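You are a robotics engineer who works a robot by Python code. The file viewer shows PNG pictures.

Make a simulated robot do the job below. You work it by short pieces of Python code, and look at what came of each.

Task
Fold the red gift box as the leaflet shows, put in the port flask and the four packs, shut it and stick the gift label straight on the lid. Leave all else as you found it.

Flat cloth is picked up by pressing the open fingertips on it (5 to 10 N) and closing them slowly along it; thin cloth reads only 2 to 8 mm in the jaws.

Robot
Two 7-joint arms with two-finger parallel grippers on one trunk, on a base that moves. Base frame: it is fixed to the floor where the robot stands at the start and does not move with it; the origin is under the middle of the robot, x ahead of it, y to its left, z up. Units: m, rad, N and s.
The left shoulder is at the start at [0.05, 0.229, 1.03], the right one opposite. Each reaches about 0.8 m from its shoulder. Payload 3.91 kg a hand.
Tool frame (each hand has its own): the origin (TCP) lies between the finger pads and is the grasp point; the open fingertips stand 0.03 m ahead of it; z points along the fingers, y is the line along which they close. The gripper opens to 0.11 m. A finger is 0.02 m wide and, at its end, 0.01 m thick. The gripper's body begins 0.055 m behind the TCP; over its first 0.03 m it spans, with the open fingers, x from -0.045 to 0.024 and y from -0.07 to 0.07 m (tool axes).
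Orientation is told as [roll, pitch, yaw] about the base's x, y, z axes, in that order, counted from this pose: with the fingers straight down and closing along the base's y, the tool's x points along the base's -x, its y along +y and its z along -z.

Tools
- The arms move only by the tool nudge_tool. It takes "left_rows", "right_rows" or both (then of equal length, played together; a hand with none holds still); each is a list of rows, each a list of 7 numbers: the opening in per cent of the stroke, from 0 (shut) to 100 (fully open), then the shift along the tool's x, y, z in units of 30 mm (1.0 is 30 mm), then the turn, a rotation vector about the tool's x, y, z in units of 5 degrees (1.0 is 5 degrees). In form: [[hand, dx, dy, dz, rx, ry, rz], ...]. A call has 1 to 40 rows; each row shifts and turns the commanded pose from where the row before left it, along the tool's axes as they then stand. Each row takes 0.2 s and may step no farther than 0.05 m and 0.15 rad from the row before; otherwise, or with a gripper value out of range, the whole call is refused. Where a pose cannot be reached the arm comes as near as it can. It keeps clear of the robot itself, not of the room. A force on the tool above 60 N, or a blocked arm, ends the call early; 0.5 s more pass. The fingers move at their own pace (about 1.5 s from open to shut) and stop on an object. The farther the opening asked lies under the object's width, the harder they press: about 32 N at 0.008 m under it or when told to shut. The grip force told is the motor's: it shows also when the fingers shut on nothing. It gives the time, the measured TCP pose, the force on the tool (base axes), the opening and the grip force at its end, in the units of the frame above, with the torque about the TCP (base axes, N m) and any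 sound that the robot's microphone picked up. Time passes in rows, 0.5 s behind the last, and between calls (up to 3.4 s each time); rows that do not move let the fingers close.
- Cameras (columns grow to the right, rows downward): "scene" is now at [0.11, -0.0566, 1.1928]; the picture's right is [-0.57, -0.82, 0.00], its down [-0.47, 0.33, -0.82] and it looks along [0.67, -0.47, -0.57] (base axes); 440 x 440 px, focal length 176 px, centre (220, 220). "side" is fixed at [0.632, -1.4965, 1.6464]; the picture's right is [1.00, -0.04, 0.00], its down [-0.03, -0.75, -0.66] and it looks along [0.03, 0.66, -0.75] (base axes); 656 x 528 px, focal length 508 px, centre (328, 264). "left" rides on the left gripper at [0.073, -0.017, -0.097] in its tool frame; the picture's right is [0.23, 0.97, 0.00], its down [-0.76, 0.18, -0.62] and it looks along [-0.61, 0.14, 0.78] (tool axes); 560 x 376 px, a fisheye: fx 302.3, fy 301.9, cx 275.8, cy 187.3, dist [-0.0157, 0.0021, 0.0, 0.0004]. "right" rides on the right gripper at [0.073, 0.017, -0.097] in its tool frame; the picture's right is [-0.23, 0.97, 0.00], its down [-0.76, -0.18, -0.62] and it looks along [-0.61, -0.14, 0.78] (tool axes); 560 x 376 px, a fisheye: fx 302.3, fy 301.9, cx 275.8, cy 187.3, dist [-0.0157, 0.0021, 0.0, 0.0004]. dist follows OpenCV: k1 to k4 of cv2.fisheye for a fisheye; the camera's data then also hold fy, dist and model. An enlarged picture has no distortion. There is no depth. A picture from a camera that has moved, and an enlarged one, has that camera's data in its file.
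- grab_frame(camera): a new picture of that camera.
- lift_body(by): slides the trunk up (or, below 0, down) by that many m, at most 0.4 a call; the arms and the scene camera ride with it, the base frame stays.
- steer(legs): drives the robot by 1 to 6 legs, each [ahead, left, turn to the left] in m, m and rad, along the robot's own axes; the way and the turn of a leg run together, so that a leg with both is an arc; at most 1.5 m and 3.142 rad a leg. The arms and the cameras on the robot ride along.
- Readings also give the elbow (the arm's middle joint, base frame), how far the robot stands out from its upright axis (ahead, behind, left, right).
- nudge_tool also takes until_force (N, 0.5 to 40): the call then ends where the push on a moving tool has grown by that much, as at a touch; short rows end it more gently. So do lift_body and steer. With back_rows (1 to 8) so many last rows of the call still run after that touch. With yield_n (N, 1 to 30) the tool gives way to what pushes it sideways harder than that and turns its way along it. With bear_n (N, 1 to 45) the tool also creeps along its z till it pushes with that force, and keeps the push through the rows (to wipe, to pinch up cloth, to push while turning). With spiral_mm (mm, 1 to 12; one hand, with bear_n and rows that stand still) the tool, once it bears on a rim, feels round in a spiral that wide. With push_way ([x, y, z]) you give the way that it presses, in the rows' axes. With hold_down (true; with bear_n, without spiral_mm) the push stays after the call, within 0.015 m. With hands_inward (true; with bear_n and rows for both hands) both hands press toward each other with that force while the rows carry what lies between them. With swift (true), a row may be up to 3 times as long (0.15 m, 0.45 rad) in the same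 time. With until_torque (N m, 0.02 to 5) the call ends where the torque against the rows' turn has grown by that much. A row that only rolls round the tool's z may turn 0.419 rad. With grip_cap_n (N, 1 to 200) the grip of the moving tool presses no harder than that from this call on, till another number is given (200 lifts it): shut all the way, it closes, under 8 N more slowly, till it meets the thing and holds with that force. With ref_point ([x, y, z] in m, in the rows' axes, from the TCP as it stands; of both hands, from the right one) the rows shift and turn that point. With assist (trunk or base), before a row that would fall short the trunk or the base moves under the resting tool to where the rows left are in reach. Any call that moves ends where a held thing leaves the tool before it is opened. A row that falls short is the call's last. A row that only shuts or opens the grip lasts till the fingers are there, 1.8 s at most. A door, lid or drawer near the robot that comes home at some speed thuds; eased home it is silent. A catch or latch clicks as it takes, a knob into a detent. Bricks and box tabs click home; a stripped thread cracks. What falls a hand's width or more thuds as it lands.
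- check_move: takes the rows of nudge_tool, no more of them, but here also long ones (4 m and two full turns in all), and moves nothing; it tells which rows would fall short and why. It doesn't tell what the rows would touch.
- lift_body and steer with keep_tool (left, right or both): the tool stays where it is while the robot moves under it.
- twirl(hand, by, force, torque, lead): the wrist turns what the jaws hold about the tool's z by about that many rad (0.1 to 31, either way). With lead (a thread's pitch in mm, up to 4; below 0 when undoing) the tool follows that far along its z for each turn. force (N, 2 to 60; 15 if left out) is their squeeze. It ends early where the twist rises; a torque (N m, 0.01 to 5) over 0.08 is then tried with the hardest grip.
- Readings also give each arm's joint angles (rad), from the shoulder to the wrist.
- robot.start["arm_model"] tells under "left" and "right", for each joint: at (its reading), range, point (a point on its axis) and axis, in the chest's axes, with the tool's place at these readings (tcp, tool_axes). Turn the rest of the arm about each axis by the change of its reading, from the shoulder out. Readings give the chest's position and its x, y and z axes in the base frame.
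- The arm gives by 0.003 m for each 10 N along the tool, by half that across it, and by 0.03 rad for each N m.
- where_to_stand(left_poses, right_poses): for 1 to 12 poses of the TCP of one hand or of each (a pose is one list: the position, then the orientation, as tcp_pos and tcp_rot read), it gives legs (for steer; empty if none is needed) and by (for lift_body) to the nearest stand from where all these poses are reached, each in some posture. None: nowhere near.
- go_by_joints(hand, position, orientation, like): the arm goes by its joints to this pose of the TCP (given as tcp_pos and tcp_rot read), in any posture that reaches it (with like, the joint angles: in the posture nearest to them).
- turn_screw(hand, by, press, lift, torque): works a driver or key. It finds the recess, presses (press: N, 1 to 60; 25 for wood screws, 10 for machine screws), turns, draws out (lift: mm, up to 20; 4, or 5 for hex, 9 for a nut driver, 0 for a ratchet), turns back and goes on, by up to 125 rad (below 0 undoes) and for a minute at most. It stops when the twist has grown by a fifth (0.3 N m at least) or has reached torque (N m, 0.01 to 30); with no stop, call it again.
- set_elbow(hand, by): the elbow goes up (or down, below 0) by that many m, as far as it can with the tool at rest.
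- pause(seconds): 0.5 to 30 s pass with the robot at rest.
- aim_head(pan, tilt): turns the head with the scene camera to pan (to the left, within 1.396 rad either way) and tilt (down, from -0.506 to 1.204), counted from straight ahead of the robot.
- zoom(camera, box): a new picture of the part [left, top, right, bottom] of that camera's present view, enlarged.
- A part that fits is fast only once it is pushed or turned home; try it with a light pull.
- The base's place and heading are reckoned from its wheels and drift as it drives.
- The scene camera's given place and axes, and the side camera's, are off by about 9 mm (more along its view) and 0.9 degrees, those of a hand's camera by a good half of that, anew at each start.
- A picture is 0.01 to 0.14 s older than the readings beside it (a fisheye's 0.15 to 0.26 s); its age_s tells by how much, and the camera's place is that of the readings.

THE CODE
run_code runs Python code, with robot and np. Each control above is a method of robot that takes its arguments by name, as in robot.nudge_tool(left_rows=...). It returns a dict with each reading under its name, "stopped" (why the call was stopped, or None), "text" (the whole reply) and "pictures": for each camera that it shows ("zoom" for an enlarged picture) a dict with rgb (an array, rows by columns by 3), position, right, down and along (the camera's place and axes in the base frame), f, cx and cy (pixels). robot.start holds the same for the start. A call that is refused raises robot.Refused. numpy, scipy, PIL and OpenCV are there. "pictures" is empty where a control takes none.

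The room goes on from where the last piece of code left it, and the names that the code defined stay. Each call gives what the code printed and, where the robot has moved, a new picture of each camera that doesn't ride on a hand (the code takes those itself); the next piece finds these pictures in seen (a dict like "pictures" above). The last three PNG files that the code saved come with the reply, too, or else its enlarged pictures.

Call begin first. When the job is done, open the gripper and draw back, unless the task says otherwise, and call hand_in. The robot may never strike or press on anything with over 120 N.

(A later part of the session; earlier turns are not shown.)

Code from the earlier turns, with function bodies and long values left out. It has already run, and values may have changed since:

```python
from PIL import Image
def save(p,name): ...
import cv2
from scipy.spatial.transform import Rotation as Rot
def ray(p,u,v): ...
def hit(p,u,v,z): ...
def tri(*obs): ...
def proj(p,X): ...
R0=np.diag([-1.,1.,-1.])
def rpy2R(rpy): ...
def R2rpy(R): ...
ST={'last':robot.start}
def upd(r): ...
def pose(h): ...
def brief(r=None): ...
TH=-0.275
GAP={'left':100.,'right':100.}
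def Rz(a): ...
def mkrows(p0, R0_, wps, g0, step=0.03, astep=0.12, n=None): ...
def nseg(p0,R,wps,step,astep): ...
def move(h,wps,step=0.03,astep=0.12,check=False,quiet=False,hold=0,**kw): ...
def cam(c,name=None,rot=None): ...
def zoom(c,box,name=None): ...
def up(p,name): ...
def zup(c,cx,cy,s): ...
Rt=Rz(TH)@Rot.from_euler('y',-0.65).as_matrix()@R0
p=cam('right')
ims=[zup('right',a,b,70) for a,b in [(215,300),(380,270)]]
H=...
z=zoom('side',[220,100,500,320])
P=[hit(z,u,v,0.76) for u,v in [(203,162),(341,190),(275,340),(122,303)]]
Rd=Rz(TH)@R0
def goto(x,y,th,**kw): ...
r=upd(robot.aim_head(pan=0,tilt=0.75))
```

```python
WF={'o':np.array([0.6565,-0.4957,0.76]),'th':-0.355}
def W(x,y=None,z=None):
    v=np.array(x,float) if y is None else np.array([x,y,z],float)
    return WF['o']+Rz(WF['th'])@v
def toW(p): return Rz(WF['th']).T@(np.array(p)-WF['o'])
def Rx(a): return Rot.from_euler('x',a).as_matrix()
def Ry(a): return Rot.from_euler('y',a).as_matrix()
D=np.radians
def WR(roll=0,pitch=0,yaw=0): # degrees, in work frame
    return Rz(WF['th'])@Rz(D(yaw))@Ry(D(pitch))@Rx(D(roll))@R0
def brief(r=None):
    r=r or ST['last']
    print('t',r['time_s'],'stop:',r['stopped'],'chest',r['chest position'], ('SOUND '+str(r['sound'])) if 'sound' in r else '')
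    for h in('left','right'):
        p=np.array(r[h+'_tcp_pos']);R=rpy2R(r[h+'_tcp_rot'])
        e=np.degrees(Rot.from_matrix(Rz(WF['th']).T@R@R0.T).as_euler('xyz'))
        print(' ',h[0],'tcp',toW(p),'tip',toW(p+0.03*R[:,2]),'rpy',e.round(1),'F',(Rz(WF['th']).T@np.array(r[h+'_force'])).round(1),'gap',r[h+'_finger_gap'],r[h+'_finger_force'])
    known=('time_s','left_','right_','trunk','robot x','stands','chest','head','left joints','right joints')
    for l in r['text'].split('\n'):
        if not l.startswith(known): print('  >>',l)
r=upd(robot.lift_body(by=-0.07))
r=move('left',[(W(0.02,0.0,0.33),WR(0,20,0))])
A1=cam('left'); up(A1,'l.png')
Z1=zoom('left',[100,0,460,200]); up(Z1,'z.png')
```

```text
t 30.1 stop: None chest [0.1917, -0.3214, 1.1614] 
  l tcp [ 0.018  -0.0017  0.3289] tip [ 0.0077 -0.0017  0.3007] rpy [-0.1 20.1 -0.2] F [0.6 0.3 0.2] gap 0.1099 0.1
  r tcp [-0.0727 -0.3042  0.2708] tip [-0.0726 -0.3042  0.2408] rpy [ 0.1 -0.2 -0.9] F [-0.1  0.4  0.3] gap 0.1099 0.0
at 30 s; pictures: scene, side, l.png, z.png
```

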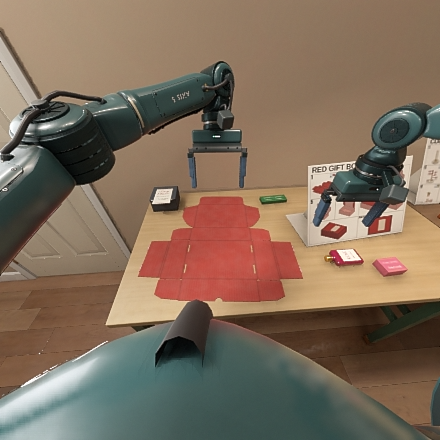

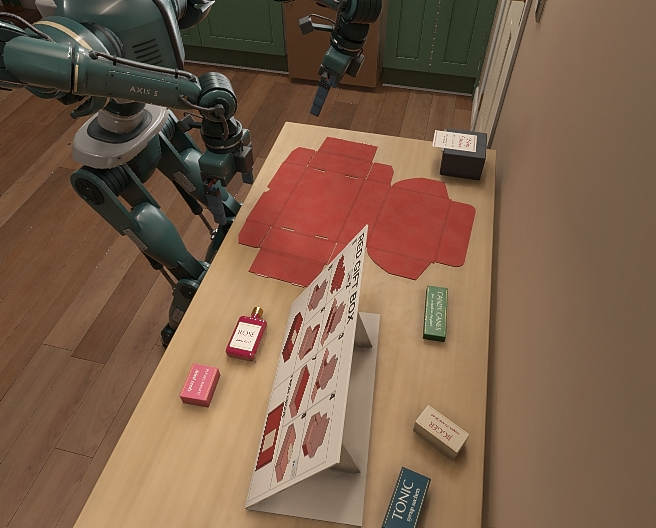

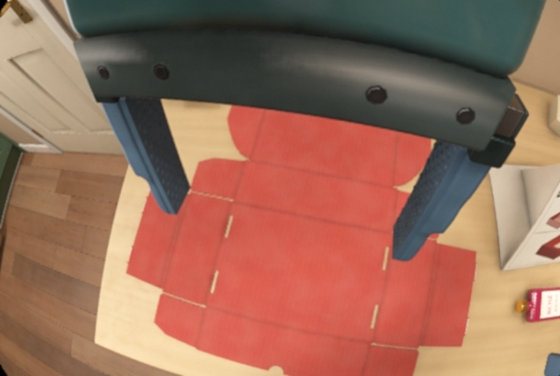

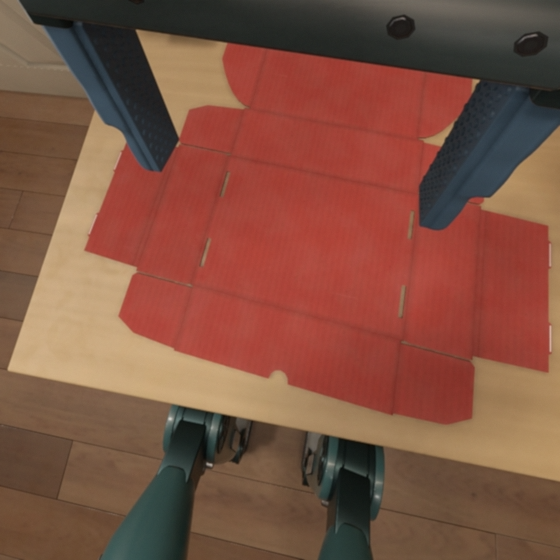

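```python
def ortho(p,x0,x1,y0,y1,z=0.,res=0.0006,grid=0.05,name=None):
    xs=np.arange(x1,x0,-res); ys=np.arange(y1,y0,-res)
    X,Y=np.meshgrid(xs,ys,indexing='ij')
    Pw=np.stack([X.ravel(),Y.ravel(),np.full(X.size,z)],1)@Rz(WF['th']).T+WF['o']
    uv=proj(p,Pw).reshape(X.shape+(2,)).astype(np.float32)
    im=cv2.remap(p['rgb'],uv[...,0]-0.5,uv[...,1]-0.5,cv2.INTER_CUBIC).copy()
    if grid:
        for gx in np.arange(np.ceil(x0/grid)*grid,x1,grid):
            i=int(round((x1-gx)/res)); cv2.putText(im,'%d'%round(gx*1000),(0,i+4),0,0.4,(0,0,255),1)
            for gy in np.arange(np.ceil(y0/grid)*grid,y1,grid):
                j=int(round((y1-gy)/res)); cv2.drawMarker(im,(j,i),(0,255,255),0,7,1)
        for gy in np.arange(np.ceil(y0/grid)*grid,y1,grid):
            j=int(round((y1-gy)/res)); cv2.putText(im,'%d'%round(gy*1000),(j-12,12),0,0.4,(0,0,255),1)
    if name: Image.fromarray(im).save(name)
    return im
def tipw(x,y,z,R): return W(x,y,z)-0.03*R[:,2]
Rv=WR()
r=move('left',[(W(-0.12,0.27,0.12),Rv,0)],quiet=True)
r=move('left',[(W(-0.12,0.27,0.05),Rv,0)],hold=2)
r=move('left',[(W(-0.12,0.27,0.015),Rv,0)],step=0.002,until_force=3)
r=upd(robot.pause(seconds=1));brief()
r=move('left',[(W(-0.12,0.27,0.06),Rv,0),(W(0,0.05,0.06),Rv,0),(W(0,0.05,0.045),Rv,0)],quiet=True)
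r=move('left',[(W(0,0.05,0.015),Rv,0)],step=0.002,until_force=3)
r=upd(robot.pause(seconds=1));brief()
A2=cam('left'); up(A2,'l.png')
```

```text
t 34.3 stop: None chest [0.1905, -0.3213, 1.1602] 
  l tcp [-0.1186  0.2698  0.0511] tip [-0.1186  0.27    0.0211] rpy [ 0.3  0.1 -0.1] F [ 0.1 -0.2 -0.2] gap 0.0 24.6
  r tcp [-0.0726 -0.3043  0.2708] tip [-0.0725 -0.3042  0.2408] rpy [ 0.1 -0.2 -0.9] F [-0.9  0.   0.3] gap 0.1099 0.0
t 37.5 stop: stopped in row 13 (left hand): the force on the tool changed by as much as was asked; the commanded pose now lies on the row's line, as far along as the tool got chest [0.1911, -0.3215, 1.158] 
  l tcp [-0.1206  0.2711  0.0303] tip [-0.1206  0.2712  0.0003] rpy [ 0.3  0.  -0.1] F [-0.3 -0.6  0.8] gap 0.0 25.1
  r tcp [-0.0726 -0.3043  0.271 ] tip [-0.0725 -0.3042  0.241 ] rpy [ 0.1 -0.2 -0.9] F [ 0.2 -0.2  0.4] gap 0.1099 0.1
  >> stopped in row 13 (left hand): the force on the tool changed by as much as was asked; the commanded pose now lies on the row's line, as far along as the tool got
t 38.5 stop: None chest [0.1912, -0.3215, 1.158] 
  l tcp [-0.1205  0.2711  0.0303] tip [-0.1205  0.2713  0.0003] rpy [ 0.3  0.  -0.1] F [ 0.1  0.  -0.4] gap 0.0 25.2
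  r tcp [-0.0726 -0.3043  0.2708] tip [-0.0725 -0.3042  0.2408] rpy [ 0.1 -0.2 -0.9] F [0.7 0.2 0.3] gap 0.1099 0.1
t 43.3 stop: stopped in row 9 (left hand): the force on the tool changed by as much as was asked; the commanded pose now lies on the row's line, as far along as the tool got chest [0.1911, -0.3215, 1.1579] 
  l tcp [0.0011 0.0495 0.0328] tip [0.0011 0.0494 0.0028] rpy [-0.1  0.   0. ] F [-1.2  0.1  1. ] gap 0.0 25.1
  r tcp [-0.0726 -0.3043  0.2707] tip [-0.0726 -0.3043  0.2407] rpy [ 0.1 -0.2 -0.9] F [-0.1  0.4  0.6] gap 0.1099 0.1
  >> stopped in row 9 (left hand): the force on the tool changed by as much as was asked; the commanded pose now lies on the row's line, as far along as the tool got
t 44.3 stop: None chest [0.1912, -0.3215, 1.158] 
  l tcp [0.0011 0.0496 0.0328] tip [0.0011 0.0495 0.0028] rpy [-0.1  0.1  0. ] F [-1.   0.3  0.3] gap 0.0 24.8
  r tcp [-0.0726 -0.3043  0.2708] tip [-0.0725 -0.3042  0.2408] rpy [ 0.1 -0.2 -0.9] F [ 0.3 -0.8  0.7] gap 0.1099 0.1
at 44 s; pictures: scene, side, l.png
```

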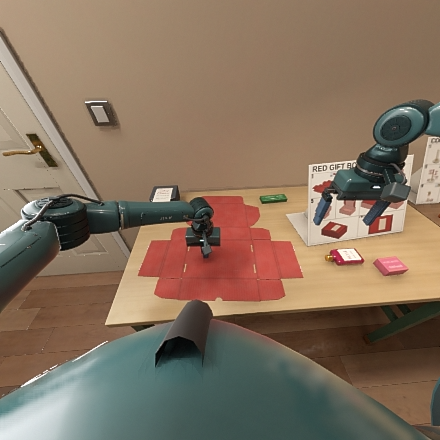

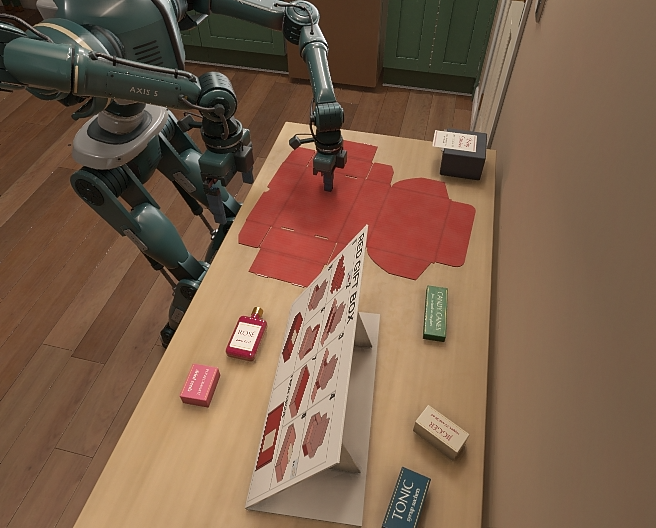

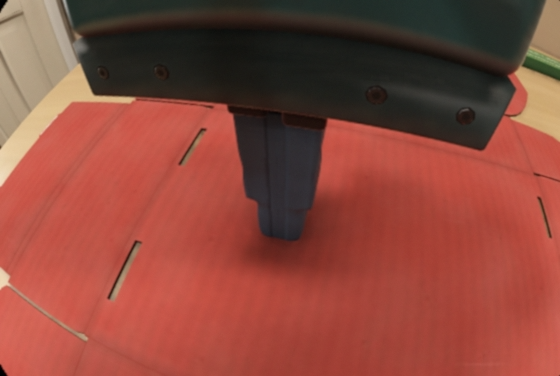

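```python
def shot(h,box=None):
    p=cam(h) if box is None else zoom(h,box)
    p=dict(p); p['tool']=pose(h) if h in('left','right') else None; p['h']=h
    return p
VL=[]
r=move('left',[(W(0,0.05,0.1),Rv,100),(W(0.0,0.0,0.30),WR(0,15,0))],hold=2,quiet=True)
VL.append(shot('left',[100,0,460,200]))
ortho(VL[-1],-0.2,0.2,-0.32,0.32,z=0.003,name='a.png')
r=move('left',[(W(0.08,0.0,0.30),WR(0,-12,0))],hold=2)
VL.append(shot('left',[130,0,430,200]))
ortho(VL[-1],-0.0,0.46,-0.32,0.32,z=0.003,name='b.png')
zs=zoom('scene',[130,170,320,320]); ortho(zs,-0.2,0.46,-0.32,0.32,z=0.003,name='c.png');
```

```text
t 48.2 stop: None chest [0.1912, -0.3214, 1.158] 
  l tcp [0.0799 0.0006 0.2981] tip [0.0862 0.0007 0.2688] rpy [  0.1 -12.3   0.2] F [-0.3  0.3  0. ] gap 0.1097 0.2
  r tcp [-0.0725 -0.3042  0.2708] tip [-0.0724 -0.3041  0.2408] rpy [ 0.1 -0.2 -0.9] F [ 0.2 -0.5 -0.7] gap 0.1099 0.0
at 48 s; pictures: scene, side, a.png, b.png, c.png
```

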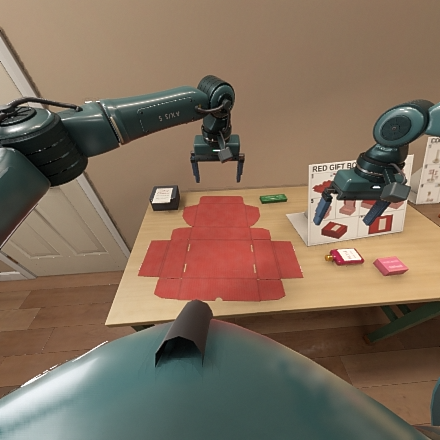

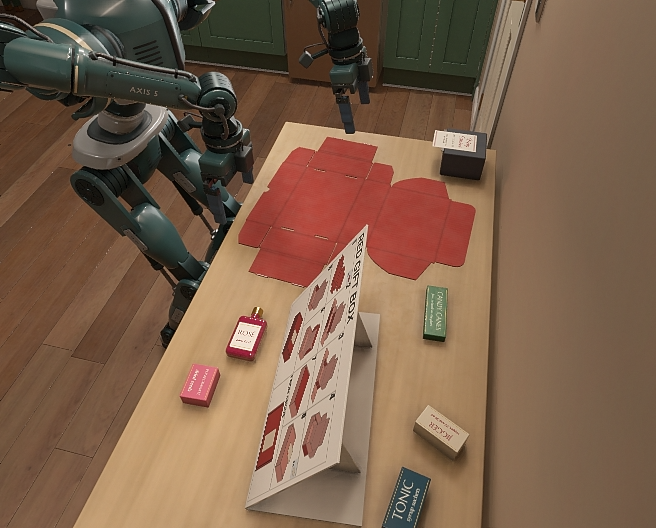

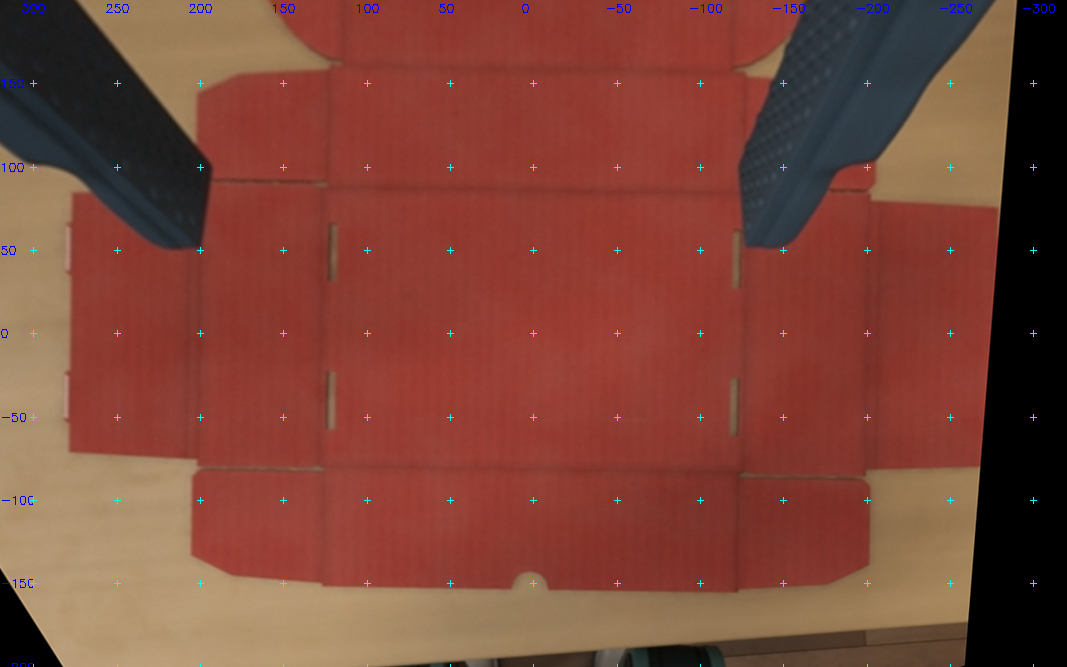

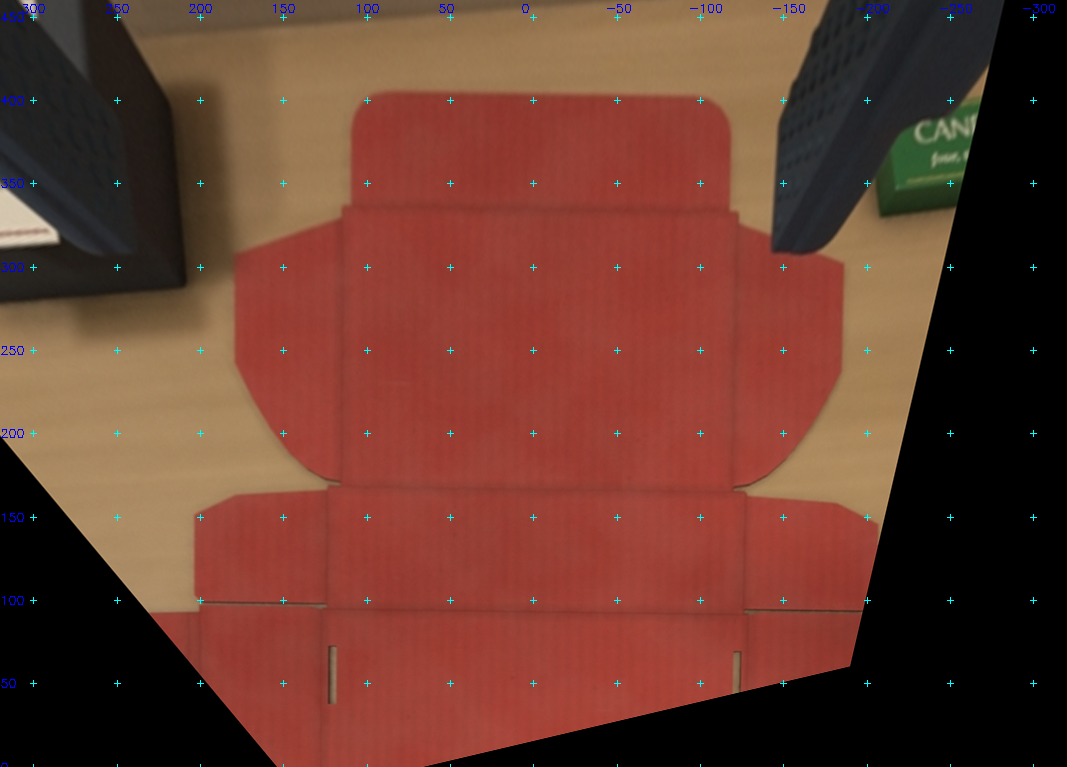

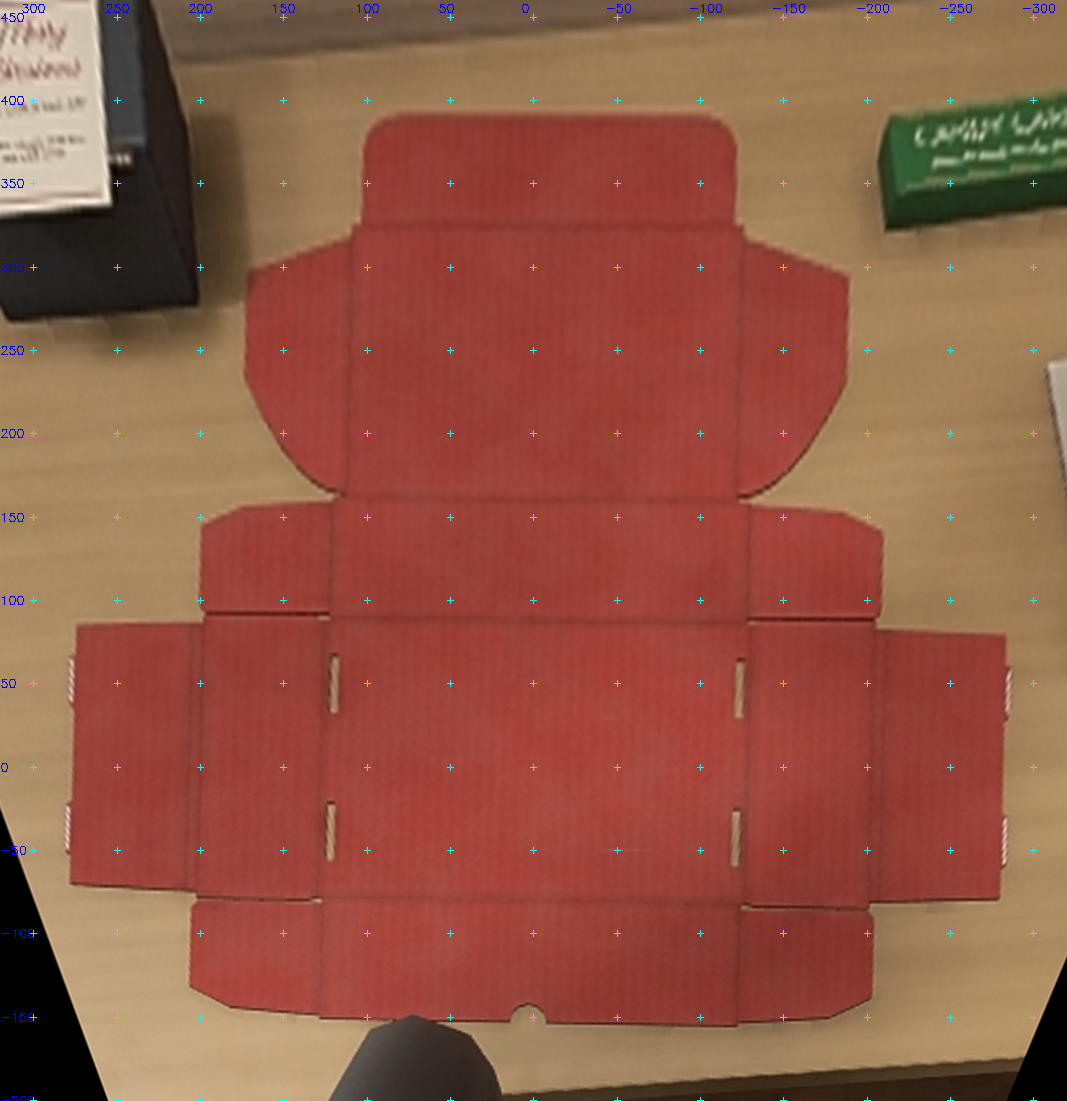

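```python
def zoom_at(h,Pw,half=110):
    p=cam(h); u,v=proj(p,W(Pw))[0]
    w=560 if h in('left','right') else (440 if h=='scene' else 656); hh=376 if h in('left','right') else (440 if h=='scene' else 528)
    box=[max(0,u-half),max(0,v-half),min(w,u+half),min(hh,v+half)]
    return shot(h,box)
SL=np.array([[0.049,0.1205],[-0.040,0.1215],[0.045,-0.122],[-0.043,-0.120]])
def slots(p):
    out={}
    for i,(x,y) in enumerate(SL):
        res=0.0003
        im=ortho(p,x-0.035,x+0.035,y-0.018,y+0.018,z=0.0015,res=res,grid=0).astype(float)
        q=im[...,1]/(im[...,0]+1)
        med=np.median(q)
        if med>0.55 or (im.sum(2)<15).mean()>0.01 or (q>0.85).mean()>0.01: continue
        m=((q-med)>0.5*(np.percentile(q,99)-med)).astype(np.uint8)
        if np.percentile(q,99)-med<0.12: continue
        n,lab,st,ce=cv2.connectedComponentsWithStats(m)
        k=1+np.argmax(st[1:,4])
        if not(0.028<st[k,3]*res<0.039 and st[k,2]*res<0.008): continue
        P=W(x+0.035-ce[k,1]*res,y+0.018-ce[k,0]*res,0.0015)
        out[i]=(proj(p,P)[0],toW(P))
    return out
VL=[]
for (x,y,z,ro,pi,ya) in [(0.0,0,0.28,0,15,0),(-0.06,0,0.25,0,-5,0),(0.0,0.1,0.12,0,10,0),(0.0,-0.08,0.15,0,15,0),(0,0.08,0.25,0,10,-60),(0,0.10,0.2,0,0,-90),(0.0,0.1,0.2,0,20,-120),(0,0.0,0.25,0,15,40)]:
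    r=move('left',[(W(x,y,z),WR(ro,pi,ya))],hold=3,quiet=True)
    if r['stopped']: brief(); break
    p=shot('left'); s=slots(p); VL.append((p,s)); 
    p=zoom_at('left',[0,0,0],150); s=slots(p); VL.append((p,s)); print({k:(v[1][:2]*1000).round(1).tolist() for k,v in s.items()})
r=move('left',[(W(-0.05,0.28,0.25),WR())],quiet=False)
```

```text
{0: [47.8, 121.8], 1: [-41.4, 123.1], 3: [-44.8, -119.1]}
{0: [49.6, 121.1], 1: [-40.1, 122.1], 2: [45.9, -123.4], 3: [-43.6, -121.9]}
{0: [47.7, 120.2], 1: [-41.3, 121.6], 2: [43.1, -122.5], 3: [-45.2, -120.7]}
{1: [-42.0, 120.1], 2: [42.9, -124.1], 3: [-45.7, -122.5]}
{0: [47.8, 116.1], 1: [-41.5, 117.7], 2: [42.9, -127.0]}
{0: [48.0, 116.4], 1: [-41.2, 117.8], 2: [44.2, -127.3]}
{0: [48.4, 116.2], 1: [-40.9, 117.6], 2: [44.5, -127.4]}
{0: [46.1, 125.0], 1: [-43.4, 125.5], 2: [43.6, -117.8], 3: [-44.6, -116.9]}
t 63.8 stop: None chest [0.1905, -0.3208, 1.1567] 
  l tcp [-0.0484  0.277   0.2505] tip [-0.0484  0.2772  0.2205] rpy [ 0.2 -0.1 -0.3] F [ 0.1 -0.2  1.2] gap 0.1097 0.0
  r tcp [-0.0726 -0.3043  0.2707] tip [-0.0725 -0.3042  0.2407] rpy [ 0.1 -0.2 -0.9] F [-0.3 -0.4 -0.5] gap 0.1099 0.0
at 64 s; pictures: scene, side, 087_zoom.png, 091_zoom.png, 095_zoom.png
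```

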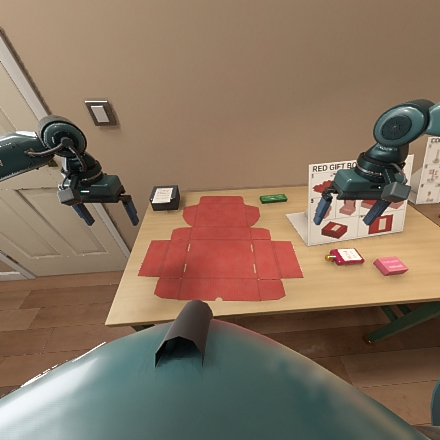

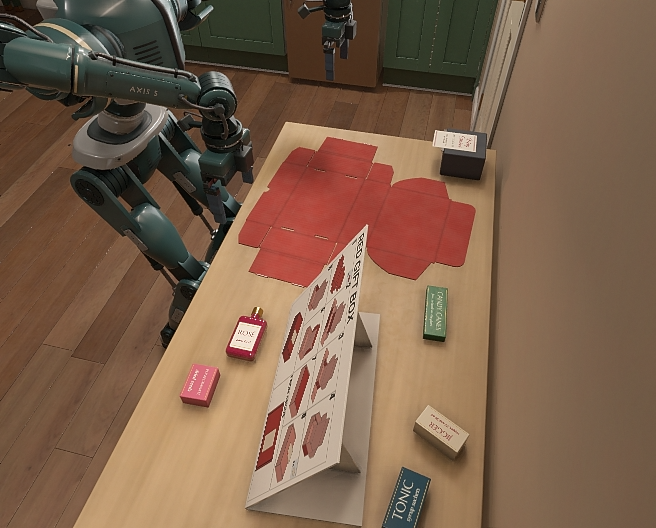

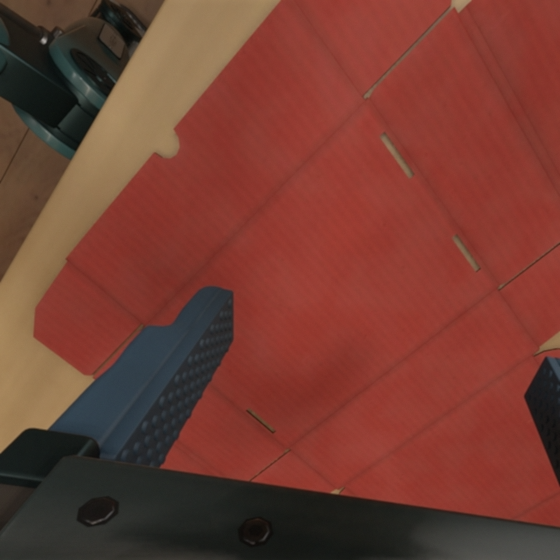

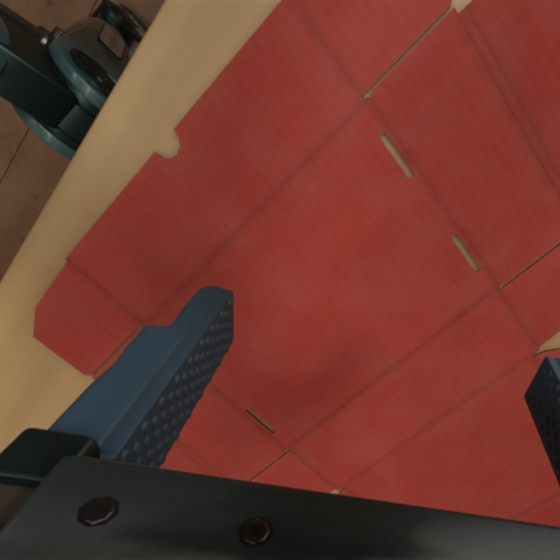

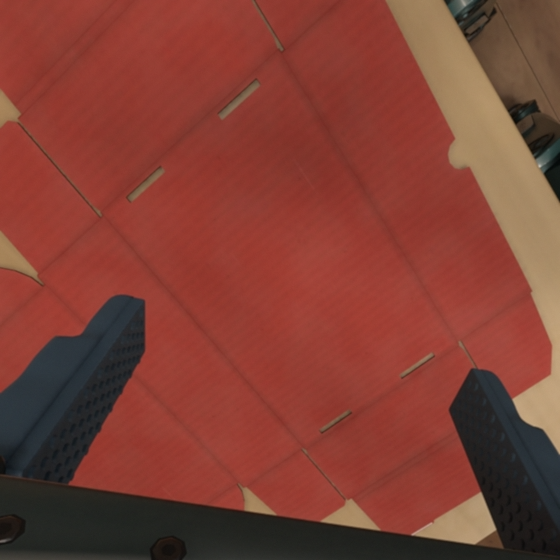

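```python
VR=[]
for (x,y,z,ro,pi,ya) in [(0.0,0,0.28,0,15,0),(-0.06,0,0.25,0,-5,0),(0.0,-0.1,0.12,0,10,0),(0.0,0.06,0.15,0,15,0),(0,-0.08,0.25,0,10,60),(0,-0.10,0.2,0,0,90),(0.0,-0.1,0.2,0,20,120),(0,0.0,0.25,0,15,-40)]:
    r=move('right',[(W(x,y,z),WR(ro,pi,ya))],hold=3,quiet=True)
    if r['stopped']: brief(); break
    p=shot('right'); s=slots(p); VR.append((p,s)); 
    p=zoom_at('right',[0,0,0],150); s=slots(p); VR.append((p,s)); print({k:(v[1][:2]*1000).round(1).tolist() for k,v in s.items()})
r=move('right',[(W(-0.07,-0.25,0.25),WR())],quiet=False)
```

```text
{0: [40.9, 113.3], 1: [-47.5, 115.9], 2: [34.4, -129.4], 3: [-54.2, -127.1]}
{0: [41.7, 111.4], 1: [-46.6, 114.0], 2: [35.5, -130.8], 3: [-53.1, -128.4]}
{0: [41.2, 112.2], 1: [-46.6, 114.8], 2: [35.3, -129.2], 3: [-53.0, -126.9]}
{0: [41.1, 112.3], 1: [-46.8, 114.9], 2: [35.3, -129.4], 3: [-53.1, -127.2]}
{0: [36.8, 111.8], 1: [-51.3, 113.0], 2: [34.6, -130.1], 3: [-54.0, -129.2]}
{0: [30.1, 117.9], 1: [-58.0, 116.7], 2: [32.8, -124.1], 3: [-55.1, -125.4]}
{0: [40.8, 112.1], 1: [-47.6, 113.8], 2: [36.8, -129.8], 3: [-51.9, -128.2]}
{0: [44.0, 112.3], 1: [-45.1, 114.8], 2: [37.8, -130.0], 3: [-51.3, -127.7]}
t 69.7 stop: None chest [0.1904, -0.321, 1.157] 
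  l tcp [-0.0473  0.2774  0.2515] tip [-0.0473  0.2775  0.2215] rpy [ 0.3 -0.  -0.2] F [ 1.1 -1.1  0.2] gap 0.1097 0.1
  r tcp [-0.0686 -0.2491  0.2525] tip [-0.0687 -0.2491  0.2225] rpy [ 0.   0.2 -0.3] F [-0.2  0.3 -0.4] gap 0.1099 0.0
at 70 s; pictures: scene, side, 121_zoom.png, 125_zoom.png, 129_zoom.png
```

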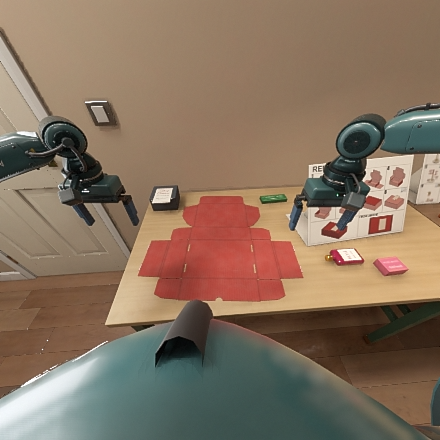

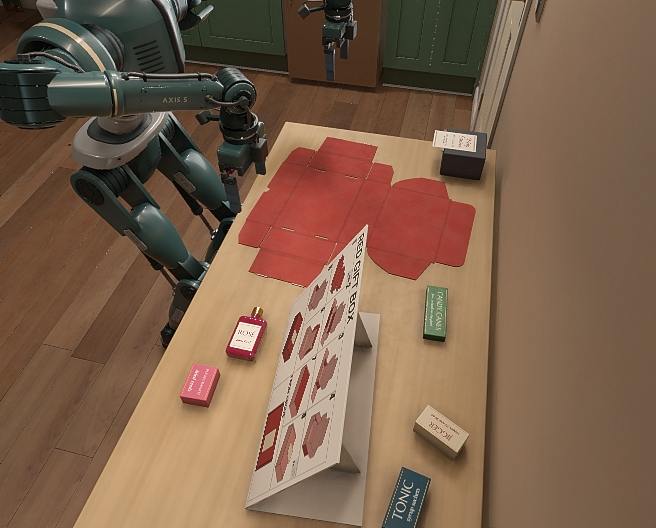

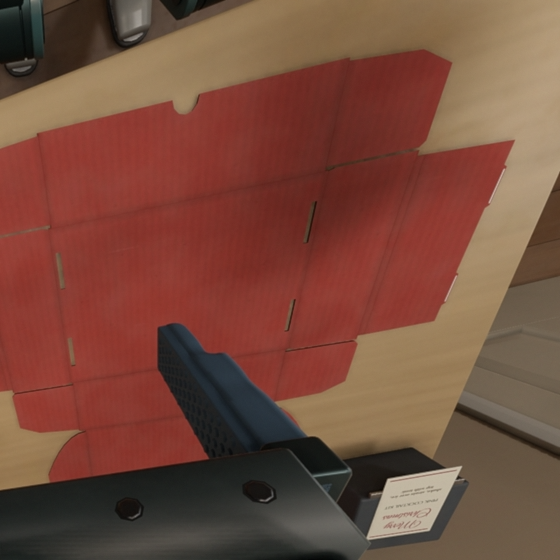

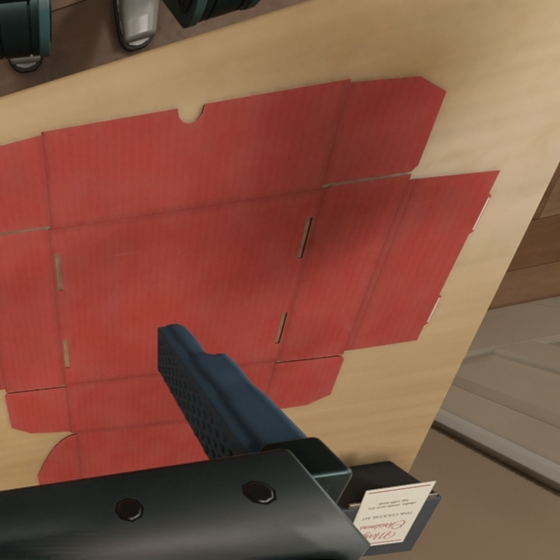

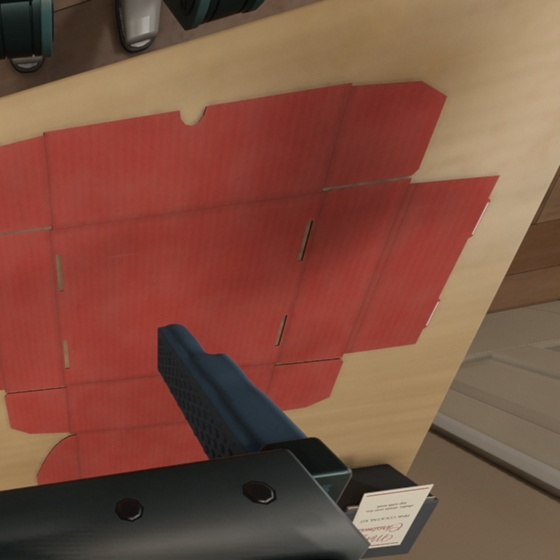

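```python
def we(R): return np.degrees(Rot.from_matrix(Rz(WF['th']).T@R@R0.T).as_euler('xyz')).round(1)
for V in (VL,VR):
    for p,s in V[1::2]: print(toW(p['tool'][0]),we(p['tool'][1]))
print(ST['last']['text'])
move('right',[(W(0,0,0.28),WR(0,15,0))],check=True)
move('right',[(W(0,-0.1,0.12),WR(0,10,0))],check=True)
move('right',[(W(0,-0.1,0.12),WR(0,0,90))],check=True)
move('left',[(W(0,0.1,0.12),WR(0,0,-90))],check=True);
```

```text
[ 0.0016 -0.001   0.2821] [-0.1 15.2 -0.3]
[-0.0622 -0.0001  0.2483] [ 0.3 -5.3 -0.1]
[-0.0011  0.1001  0.1187] [-0.3 10.4  0. ]
[ 0.0005 -0.0804  0.1501] [ 0.4 14.8  0.2]
[-0.0002  0.0616  0.2392] [ -0.2  10.5 -53.5]
[-0.0003  0.062   0.2392] [ -0.3  10.7 -53.4]
[-0.0001  0.0619  0.2393] [ -0.3  10.7 -53.4]
[0.0005 0.0032 0.2502] [-0.3 15.3 40.2]
[-0.0371 -0.1493  0.2726] [-0.2  7.2 -0.6]
[-0.0376 -0.1472  0.2737] [-0.1  7.2 -0.5]
[-0.0381 -0.1476  0.2688] [ 0.5  7.2 -0.3]
[-0.0381 -0.1476  0.2687] [ 0.5  7.2 -0.3]
[-0.0381 -0.1475  0.2687] [0.3 7.2 0.5]
[-0.0384 -0.1466  0.268 ] [0.9 6.7 3.6]
[-0.0388 -0.1478  0.2664] [0.9 6.6 4.8]
[-0.0389 -0.1479  0.2664] [0.9 6.6 4.8]
time_s: 69.7
left_tcp_pos: [0.7086, -0.2192, 1.0115]
left_tcp_rot: [0.005, 0.0, -0.358]
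left_force: [0.7, -1.4, 0.2]
left_torque: [0.02, -0.01, 0.02]
left_finger_gap: 0.1097
left_finger_force: 0.1
left_joint angles: [1.574, 1.009, -1.436, 1.829, -1.538, 1.707, -2.32]
left_elbow: [0.5769, 0.0472, 1.1629]
right_tcp_pos: [0.5056, -0.7054, 1.0125]
right_tcp_rot: [0.0, 0.004, -0.361]
right_force: [-0.1, 0.4, -0.4]
right_torque: [-0.03, 0.0, -0.01]
right_finger_gap: 0.1099
right_finger_force: 0.0
right_joint angles: [-0.923, 2.265, 0.89, 1.922, 1.904, -1.304, 0.864]
right_elbow: [0.2412, -0.8297, 1.2739]
right joints allow a turn about the tool's z of: [2.269, -3.84]
trunk travel left (down, up): [-0.377, 0.126]
robot x, y, heading: [0.1883, -0.3216, -0.358]
stands out: [0.497, 0.295, 0.546, 0.53]
chest position: [0.1904, -0.321, 1.157]
chest axes: [[0.9366, -0.3503, -0.0002], [0.3503, 0.9366, -0.0002], [0.0003, 0.0001, 1.0]]
head pan, tilt: [0.0, 0.752]
right hand would fall short: row 4, 5, 6, 7, 8, 9 (row 4: joint 1, 2 at its end (1 is at the shoulder); short by 0.006 m and 0.0 rad; another posture of the arm reaches the last pose; with assist the robot looks for a place from which the rows are in reach)
right hand would fall short: row 5, 6, 7, 8 (row 5: joint 1, 2 at its end (1 is at the shoulder); short by 0.026 m and 0.017 rad; another posture of the arm reaches the last pose; with assist the robot looks for a place from which the rows are in reach)
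right hand would fall short: row 8, 9, 10, 11, 12, 13, 14 (row 8: joint 1, 2 at its end (1 is at the shoulder); short by 0.005 m and 0.035 rad; another posture of the arm reaches the last pose; with assist the robot looks for a place from which the rows are in reach)
left hand would fall short: row 8, 9, 10, 11, 12, 13, 14 (row 8: joint 7 at its end (1 is at the shoulder); short by 0.005 m and 0.035 rad; another posture of the arm reaches the last pose; with assist the robot looks for a place from which the rows are in reach)
at 70 s; pictures: scene, side
```

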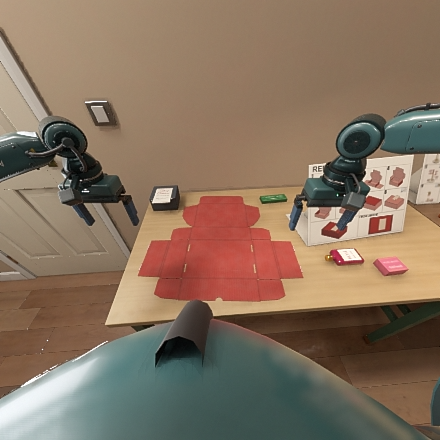

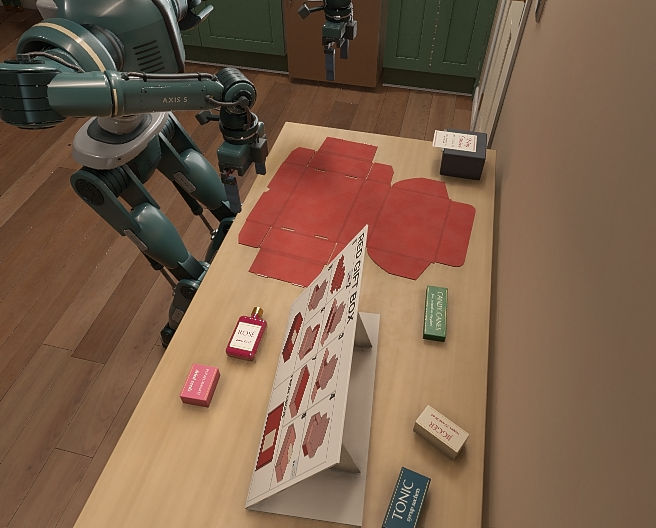

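```python
AM=robot.start['arm_model']
from scipy.optimize import least_squares
def chest():
    r=ST['last']; return np.array(r['chest position']),np.array(r['chest axes']).T
def fk(h,q,pts=False):
    m=AM[h];R=np.eye(3);t=np.zeros(3);P=[];Ax=[]
    for i in range(7):
        a=np.array(m['axis'][i]);a=a/np.linalg.norm(a);c=np.array(m['point'][i])
        P.append(R@c+t);Ax.append(R@a)
        Ri=Rot.from_rotvec(a*(q[i]-m['at'][i])).as_matrix()
        t=R@(c-Ri@c)+t;R=R@Ri
    p=R@np.array(m['tcp'])+t;Rt=R@np.array(m['tool_axes']).T
    c0,C=chest()
    if pts: return c0+C@p,C@Rt,np.array(P)@C.T+c0,np.array(Ax)@C.T
    return c0+C@p,C@Rt
def jq(h): return np.array(ST['last'][h+'_joint angles'])
def ik(h,p,R,q0,qref=None,iters=60):
    lo,hi=np.array(AM[h]['range']).T; q=np.array(q0,float)
    for it in range(iters):
        pp,RR,P,Ax=fk(h,q,True)
        e=np.r_[p-pp,0.2*Rot.from_matrix(R@RR.T).as_rotvec()]
        J=np.vstack([np.cross(Ax,pp-P).T,0.2*Ax.T])
        Ji=J.T@np.linalg.inv(J@J.T+1e-4*np.eye(6))
        g=-( (q-(lo+hi)/2)/((hi-lo)/2))**5*0.3 if qref is None else 0.2*(np.array(qref)-q)
        dq=Ji@e+(np.eye(7)-Ji@J)@g*(it<iters-10)
        q=np.clip(q+dq*min(1,0.3/(np.abs(dq).max()+1e-9)),lo+0.02,hi-0.02)
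    pp,RR=fk(h,q)
    return q,np.linalg.norm(p-pp),Rot.from_matrix(R@RR.T).magnitude()
for h in('left','right'):
    p,R=fk(h,jq(h)); print(p-pose(h)[0],Rot.from_matrix(R@pose(h)[1].T).magnitude())
rng=np.random.default_rng(0)
for h,y in(('left',0.2),('right',-0.2)):
    lo,hi=np.array(AM[h]['range']).T
    for k in range(10):
        q,e,a=ik(h,W(-0.03,y,0.2),WR(),lo+(hi-lo)*rng.random(7),iters=120)
        if e<0.002 and a<0.02: print(h,q.round(2),toW(fk(h,q,True)[2][3]).round(2))
```

```text
[-0.0006  0.001  -0.001 ] 0.0006301205656896776
[-0.0009  0.001  -0.0021] 0.001445454606793426
left [ 1.66  0.79 -1.71  1.77 -1.52  1.48 -2.17] [-0.21  0.44  0.41]
left [ 1.66  0.79 -1.71  1.77 -1.52  1.48 -2.17] [-0.21  0.44  0.41]
right [-1.04  2.52  0.82  1.76  1.95 -1.11  0.88] [-0.22 -0.4   0.52]
right [-1.04  2.52  0.82  1.76  1.95 -1.11  0.88] [-0.22 -0.4   0.52]
right [ 1.66  0.79 -1.71  1.76 -1.52  1.48 -2.18] [-0.22 -0.43  0.41]
right [ 1.61  0.79 -1.65  1.76  1.59 -1.52  0.96] [-0.22 -0.43  0.41]
right [ 1.66  0.79 -1.71  1.76 -1.52  1.48 -2.18] [-0.22 -0.43  0.41]
at 70 s; pictures: none, as the robot has not moved
```

```python
QN=np.array([1.61,0.79,-1.65,1.76,1.59,-1.52,0.96])
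def gojoint(h,p,R,like=None):
    q,e,a=ik(h,p,R,QN if like is None else like,iters=100)
    print('ik',q.round(2),round(e,4),round(a,3))
    r=upd(robot.go_by_joints(hand=h,position=[float(v) for v in p],orientation=[float(v) for v in R2rpy(R)],like=[float(v) for v in q]))
    brief(r); print(jq(h)); return r
r=move('right',[(W(-0.13,-0.27,0.33),WR())])
r=gojoint('right',W(-0.10,-0.22,0.33),WR())
r=move('left',[(W(-0.10,0.25,0.33),WR())])
r=gojoint('left',W(-0.10,0.22,0.33),WR())
```

```text
t 71.0 stop: None chest [0.1901, -0.3211, 1.157] 
  l tcp [-0.0474  0.2772  0.2515] tip [-0.0474  0.2774  0.2215] rpy [ 0.3 -0.  -0.2] F [ 1.  -0.3 -0.1] gap 0.1097 0.0
  r tcp [-0.1307 -0.2705  0.3294] tip [-0.1307 -0.2705  0.2994] rpy [ 0.1 -0.1  0.2] F [0.9 0.  0. ] gap 0.1099 0.0
ik [ 2.01  0.94 -1.69  1.97  1.9  -1.68  1.04] 0.0 0.0
t 76.1 stop: None chest [0.1915, -0.3207, 1.1569] 
  l tcp [-0.0474  0.2773  0.2515] tip [-0.0474  0.2774  0.2215] rpy [ 0.3 -0.  -0.2] F [0.6 0.3 0.2] gap 0.1097 0.0
  r tcp [-0.1    -0.2202  0.3312] tip [-0.1001 -0.2201  0.3012] rpy [ 0.2  0.2 -0.1] F [-0.  -0.5 -0.8] gap 0.1099 0.0
[ 1.944  0.942 -1.611  1.974  1.881 -1.723  1.051]
t 77.5 stop: None chest [0.1913, -0.3211, 1.1577] 
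  l tcp [-0.0995  0.2513  0.3281] tip [-0.0996  0.2512  0.2981] rpy [-0.1  0.2 -0.3] F [-0.1  0.6  0.4] gap 0.1097 0.1
  r tcp [-0.0998 -0.2203  0.3307] tip [-0.0999 -0.2203  0.3007] rpy [ 0.1  0.2 -0.1] F [-0.9 -0.3  0.1] gap 0.1099 0.0
ik [ 2.01  0.94 -1.69  1.98  1.9  -1.68  1.05] 0.0 0.0
t 83.0 stop: None chest [0.1912, -0.3212, 1.1564] 
  l tcp [-0.0995  0.2192  0.33  ] tip [-0.0995  0.2191  0.3   ] rpy [-0.1 -0.1 -0.2] F [-0.1  0.5 -0.8] gap 0.1097 0.0
  r tcp [-0.1    -0.2204  0.331 ] tip [-0.1001 -0.2204  0.301 ] rpy [ 0.1  0.2 -0.1] F [-0.2  0.   0. ] gap 0.1099 0.1
[ 1.958  0.944 -1.627  1.983  1.885 -1.714  1.056]
at 83 s; pictures: scene, side
```

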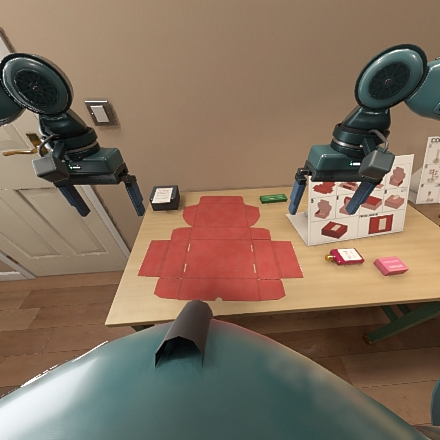

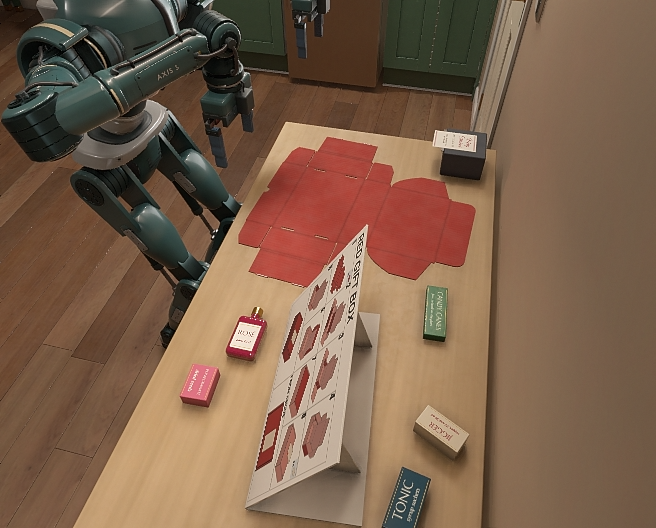

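```python
class Short(Exception): pass
def move(h,wps,step=0.03,astep=0.12,check=False,quiet=False,hold=0,force=False,**kw):
    p,R=pose(h)
    rows,g=mkrows(p,R,wps,GAP[h],step,astep)
    rows+= [[float(g),0,0,0,0,0,0]]*hold
    for i in range(0,len(rows),40):
        c=robot.check_move(**{h+'_rows':rows[i:i+40]})['text']
        if check: print(c); return
        if 'every row is in reach' not in c:
            print('CHECK',c)
            if not force: raise Short(c)
        r=upd(robot.nudge_tool(**{h+'_rows':rows[i:i+40]},**kw))
        GAP[h]=rows[i:i+40][-1][0]
        if r['stopped']: break
    if not quiet or (r['stopped'] and 'until_force' not in kw): brief(r)
    return r
def views(h,L,V):
    for (x,y,z,ro,pi,ya) in L:
        try: r=move(h,[(W(x,y,z),WR(ro,pi,ya))],hold=3,quiet=True)
        except Short: continue
        if r['stopped']: break
        p=zoom_at(h,[0,0,0],150); s=slots(p); V.append((p,s)); print(we(pose(h)[1]),{k:(v[1][:2]*1000).round(1).tolist() for k,v in s.items()})
VL=VL[1::2]; VR=VR[1::2][::3]
move('right',[(W(-0.12,-0.30,0.33),WR())],quiet=True)
views('left',[(0,0.10,0.2,0,0,-90),(0.0,0.1,0.2,0,20,-120),(0,0.12,0.1,0,10,-90),(0,0.03,0.2,0,15,0),(0,0.0,0.2,0,20,70)],VL)
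move('left',[(W(-0.12,0.30,0.33),WR())],quiet=True)
views('right',[(0.0,0,0.28,0,15,0),(-0.06,0,0.25,0,-5,0),(0.0,-0.1,0.12,0,10,0),(0.0,0.06,0.15,0,15,0),(0,-0.08,0.25,0,10,60),(0,-0.10,0.2,0,0,90),(0,-0.12,0.1,0,10,90),(0.0,-0.1,0.2,0,20,120),(0,0.0,0.25,0,15,-40),(0,0.0,0.2,0,20,-70)],VR)
move('right',[(W(-0.10,-0.25,0.3),WR())]);
Image.fromarray(np.zeros((8,8,3),np.uint8)).save('n.png')
```

```text
[  0.2   0.1 -89.9] {0: [43.7, 113.0], 1: [-45.3, 114.2], 2: [40.9, -131.5], 3: [-48.0, -130.1]}
[  -0.5   19.8 -120.2] {0: [41.6, 112.3], 1: [-46.8, 113.6]}
[  0.3  10.1 -89.8] {0: [44.7, 112.6], 1: [-43.9, 114.1]}
[-0.1 15.   0.3] {0: [48.0, 121.7], 1: [-40.9, 122.4], 3: [-43.4, -119.0]}
[-0.1 20.1 69.6] {0: [42.9, 121.8], 1: [-45.6, 123.4], 2: [38.8, -119.9], 3: [-49.2, -118.4]}
[-0.1 14.6  0. ] {1: [-48.3, 114.3], 2: [35.2, -131.2], 3: [-53.9, -129.2]}
[ 0.2 -4.8 -0.2] {1: [-49.2, 114.7], 2: [33.4, -130.4], 3: [-55.0, -128.4]}
[-0.1  9.9 -0.1] {0: [41.3, 112.2], 1: [-46.6, 114.8], 2: [35.7, -128.7], 3: [-52.6, -126.5]}
[ 0.1 15.   0.1] {0: [40.1, 114.6], 1: [-48.4, 116.9], 3: [-54.3, -126.1]}
[ 0.3 10.3 60.3] {0: [47.2, 111.2], 2: [41.4, -131.2], 3: [-47.0, -128.9]}
[-0.3  0.2 90.1] {0: [48.2, 112.8], 1: [-39.9, 115.0], 2: [42.3, -128.7], 3: [-46.5, -126.4]}
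[-0.2  9.6 90. ] {2: [43.3, -128.9]}
[  0.   20.1 119.7] {2: [43.8, -125.7], 3: [-44.8, -123.6]}
[ -0.2  15.  -40.2] {0: [38.0, 115.2], 1: [-50.9, 117.4], 2: [31.8, -127.4], 3: [-56.3, -125.6]}
[  0.1  19.9 -69.9] {0: [36.9, 119.1], 1: [-52.0, 121.4], 3: [-57.7, -121.9]}
t 125.6 stop: None chest [0.1912, -0.3211, 1.16] 
  l tcp [-0.1214  0.2996  0.3307] tip [-0.1214  0.2997  0.3007] rpy [0.2 0.  0.2] F [-0.3  0.5  0.1] gap 0.1097 0.1
  r tcp [-0.0973 -0.2512  0.3018] tip [-0.0974 -0.2511  0.2718] rpy [0.1 0.2 0.2] F [-0.4 -0.   0.2] gap 0.1099 0.0
at 126 s; pictures: scene, side, n.png
```

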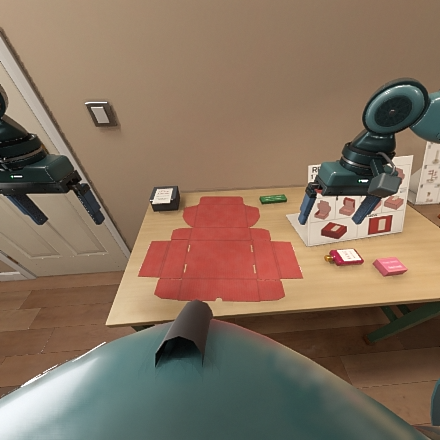

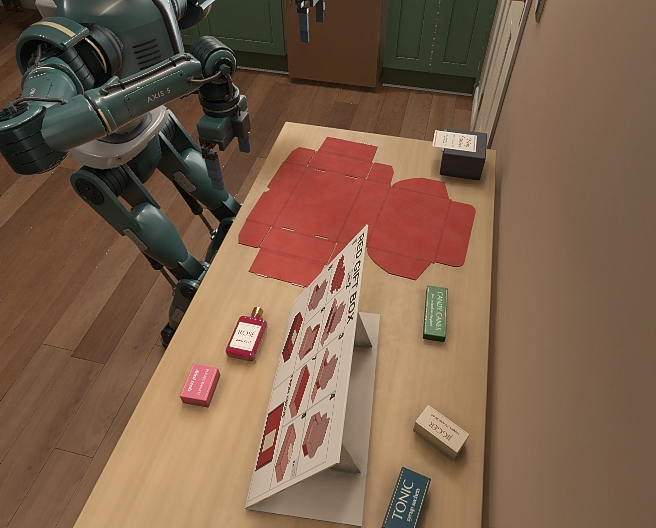

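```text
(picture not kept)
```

```python
def corr(p,c):
    q=dict(p); 
    if p['h'] in('left','right'): F=p['tool'][1]
    else: F=p['F']
    dR=F@Rot.from_rotvec(c[3:]).as_matrix()@F.T
    q['position']=np.array(p['position'])+F@c[:3]
    for k in('right','down','along'): q[k]=dR@np.array(p[k])
    return q
def resid(x):
    cl,cr=x[:6],x[6:12]; ox,oy,th,a,b=x[12:17]; out=[]
    pts=[W(np.array([ox,oy,0.0015])+Rz(th)@np.array([sx*a,sy*b,0])) for sx,sy in((1,1),(-1,1),(1,-1),(-1,-1))]
    for V,c in((VL,cl),(VR,cr)):
        for p,s in V:
            q=corr(p,c)
            for i,(uv,_) in s.items(): out+=list((hit(q,uv[0],uv[1],pts[i][2])-pts[i])[:2]*1000)
    out+=list(cl[:3]/0.005*0.5)+list(cl[3:]/0.009*0.5)+list(cr[:3]/0.005*0.5)+list(cr[3:]/0.009*0.5)
    return np.array(out)
sol=least_squares(resid,np.r_[np.zeros(12),0,0,0,0.044,0.121],loss='soft_l1')
print(sol.x, np.std(sol.fun), np.abs(sol.fun).max())
CAL={'left':sol.x[:6],'right':sol.x[6:12],'scene':np.zeros(6),'side':np.zeros(6)}
WF0=dict(WF)
WF={'o':W(sol.x[12],sol.x[13],0),'th':WF['th']+sol.x[14]}; print(WF)
SL=np.array([[sx*sol.x[15],sy*sol.x[16]] for sx,sy in((1,1),(-1,1),(1,-1),(-1,-1))])
def rawshot(h,box=None):
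    p=cam(h) if box is None else zoom(h,box)
    p=dict(p); p['tool']=pose(h) if h in('left','right') else None; p['h']=h
    if h=='side': p['F']=np.eye(3)
    if h=='scene':
        pan,tilt=ST['last']['head pan, tilt']; p['F']=chest()[1]@Rz(pan)@Ry(tilt)
    return p
def shot(h,box=None):
    p=rawshot(h,box); q=corr(p,CAL[h]); q['raw']=p; return q
ortho(corr(VR[4][0],CAL['right']),-0.2,0.2,-0.32,0.32,z=0.003,name='a.png');
ortho(corr(VL[0][0],CAL['left']),-0.2,0.2,-0.32,0.32,z=0.003,name='b.png');
```

```text
[ 0.0044  0.0001  0.0001  0.0062  0.0031  0.003  -0.0015  0.003  -0.0004 -0.0021 -0.0045 -0.0083 -0.0036 -0.0026 -0.0162  0.0444  0.1217] 0.7741139990373263 2.779548582540814
{'o': array([ 0.6522, -0.4969,  0.76  ]), 'th': np.float64(-0.3712416979950503)}
at 126 s; pictures: a.png, b.png
```

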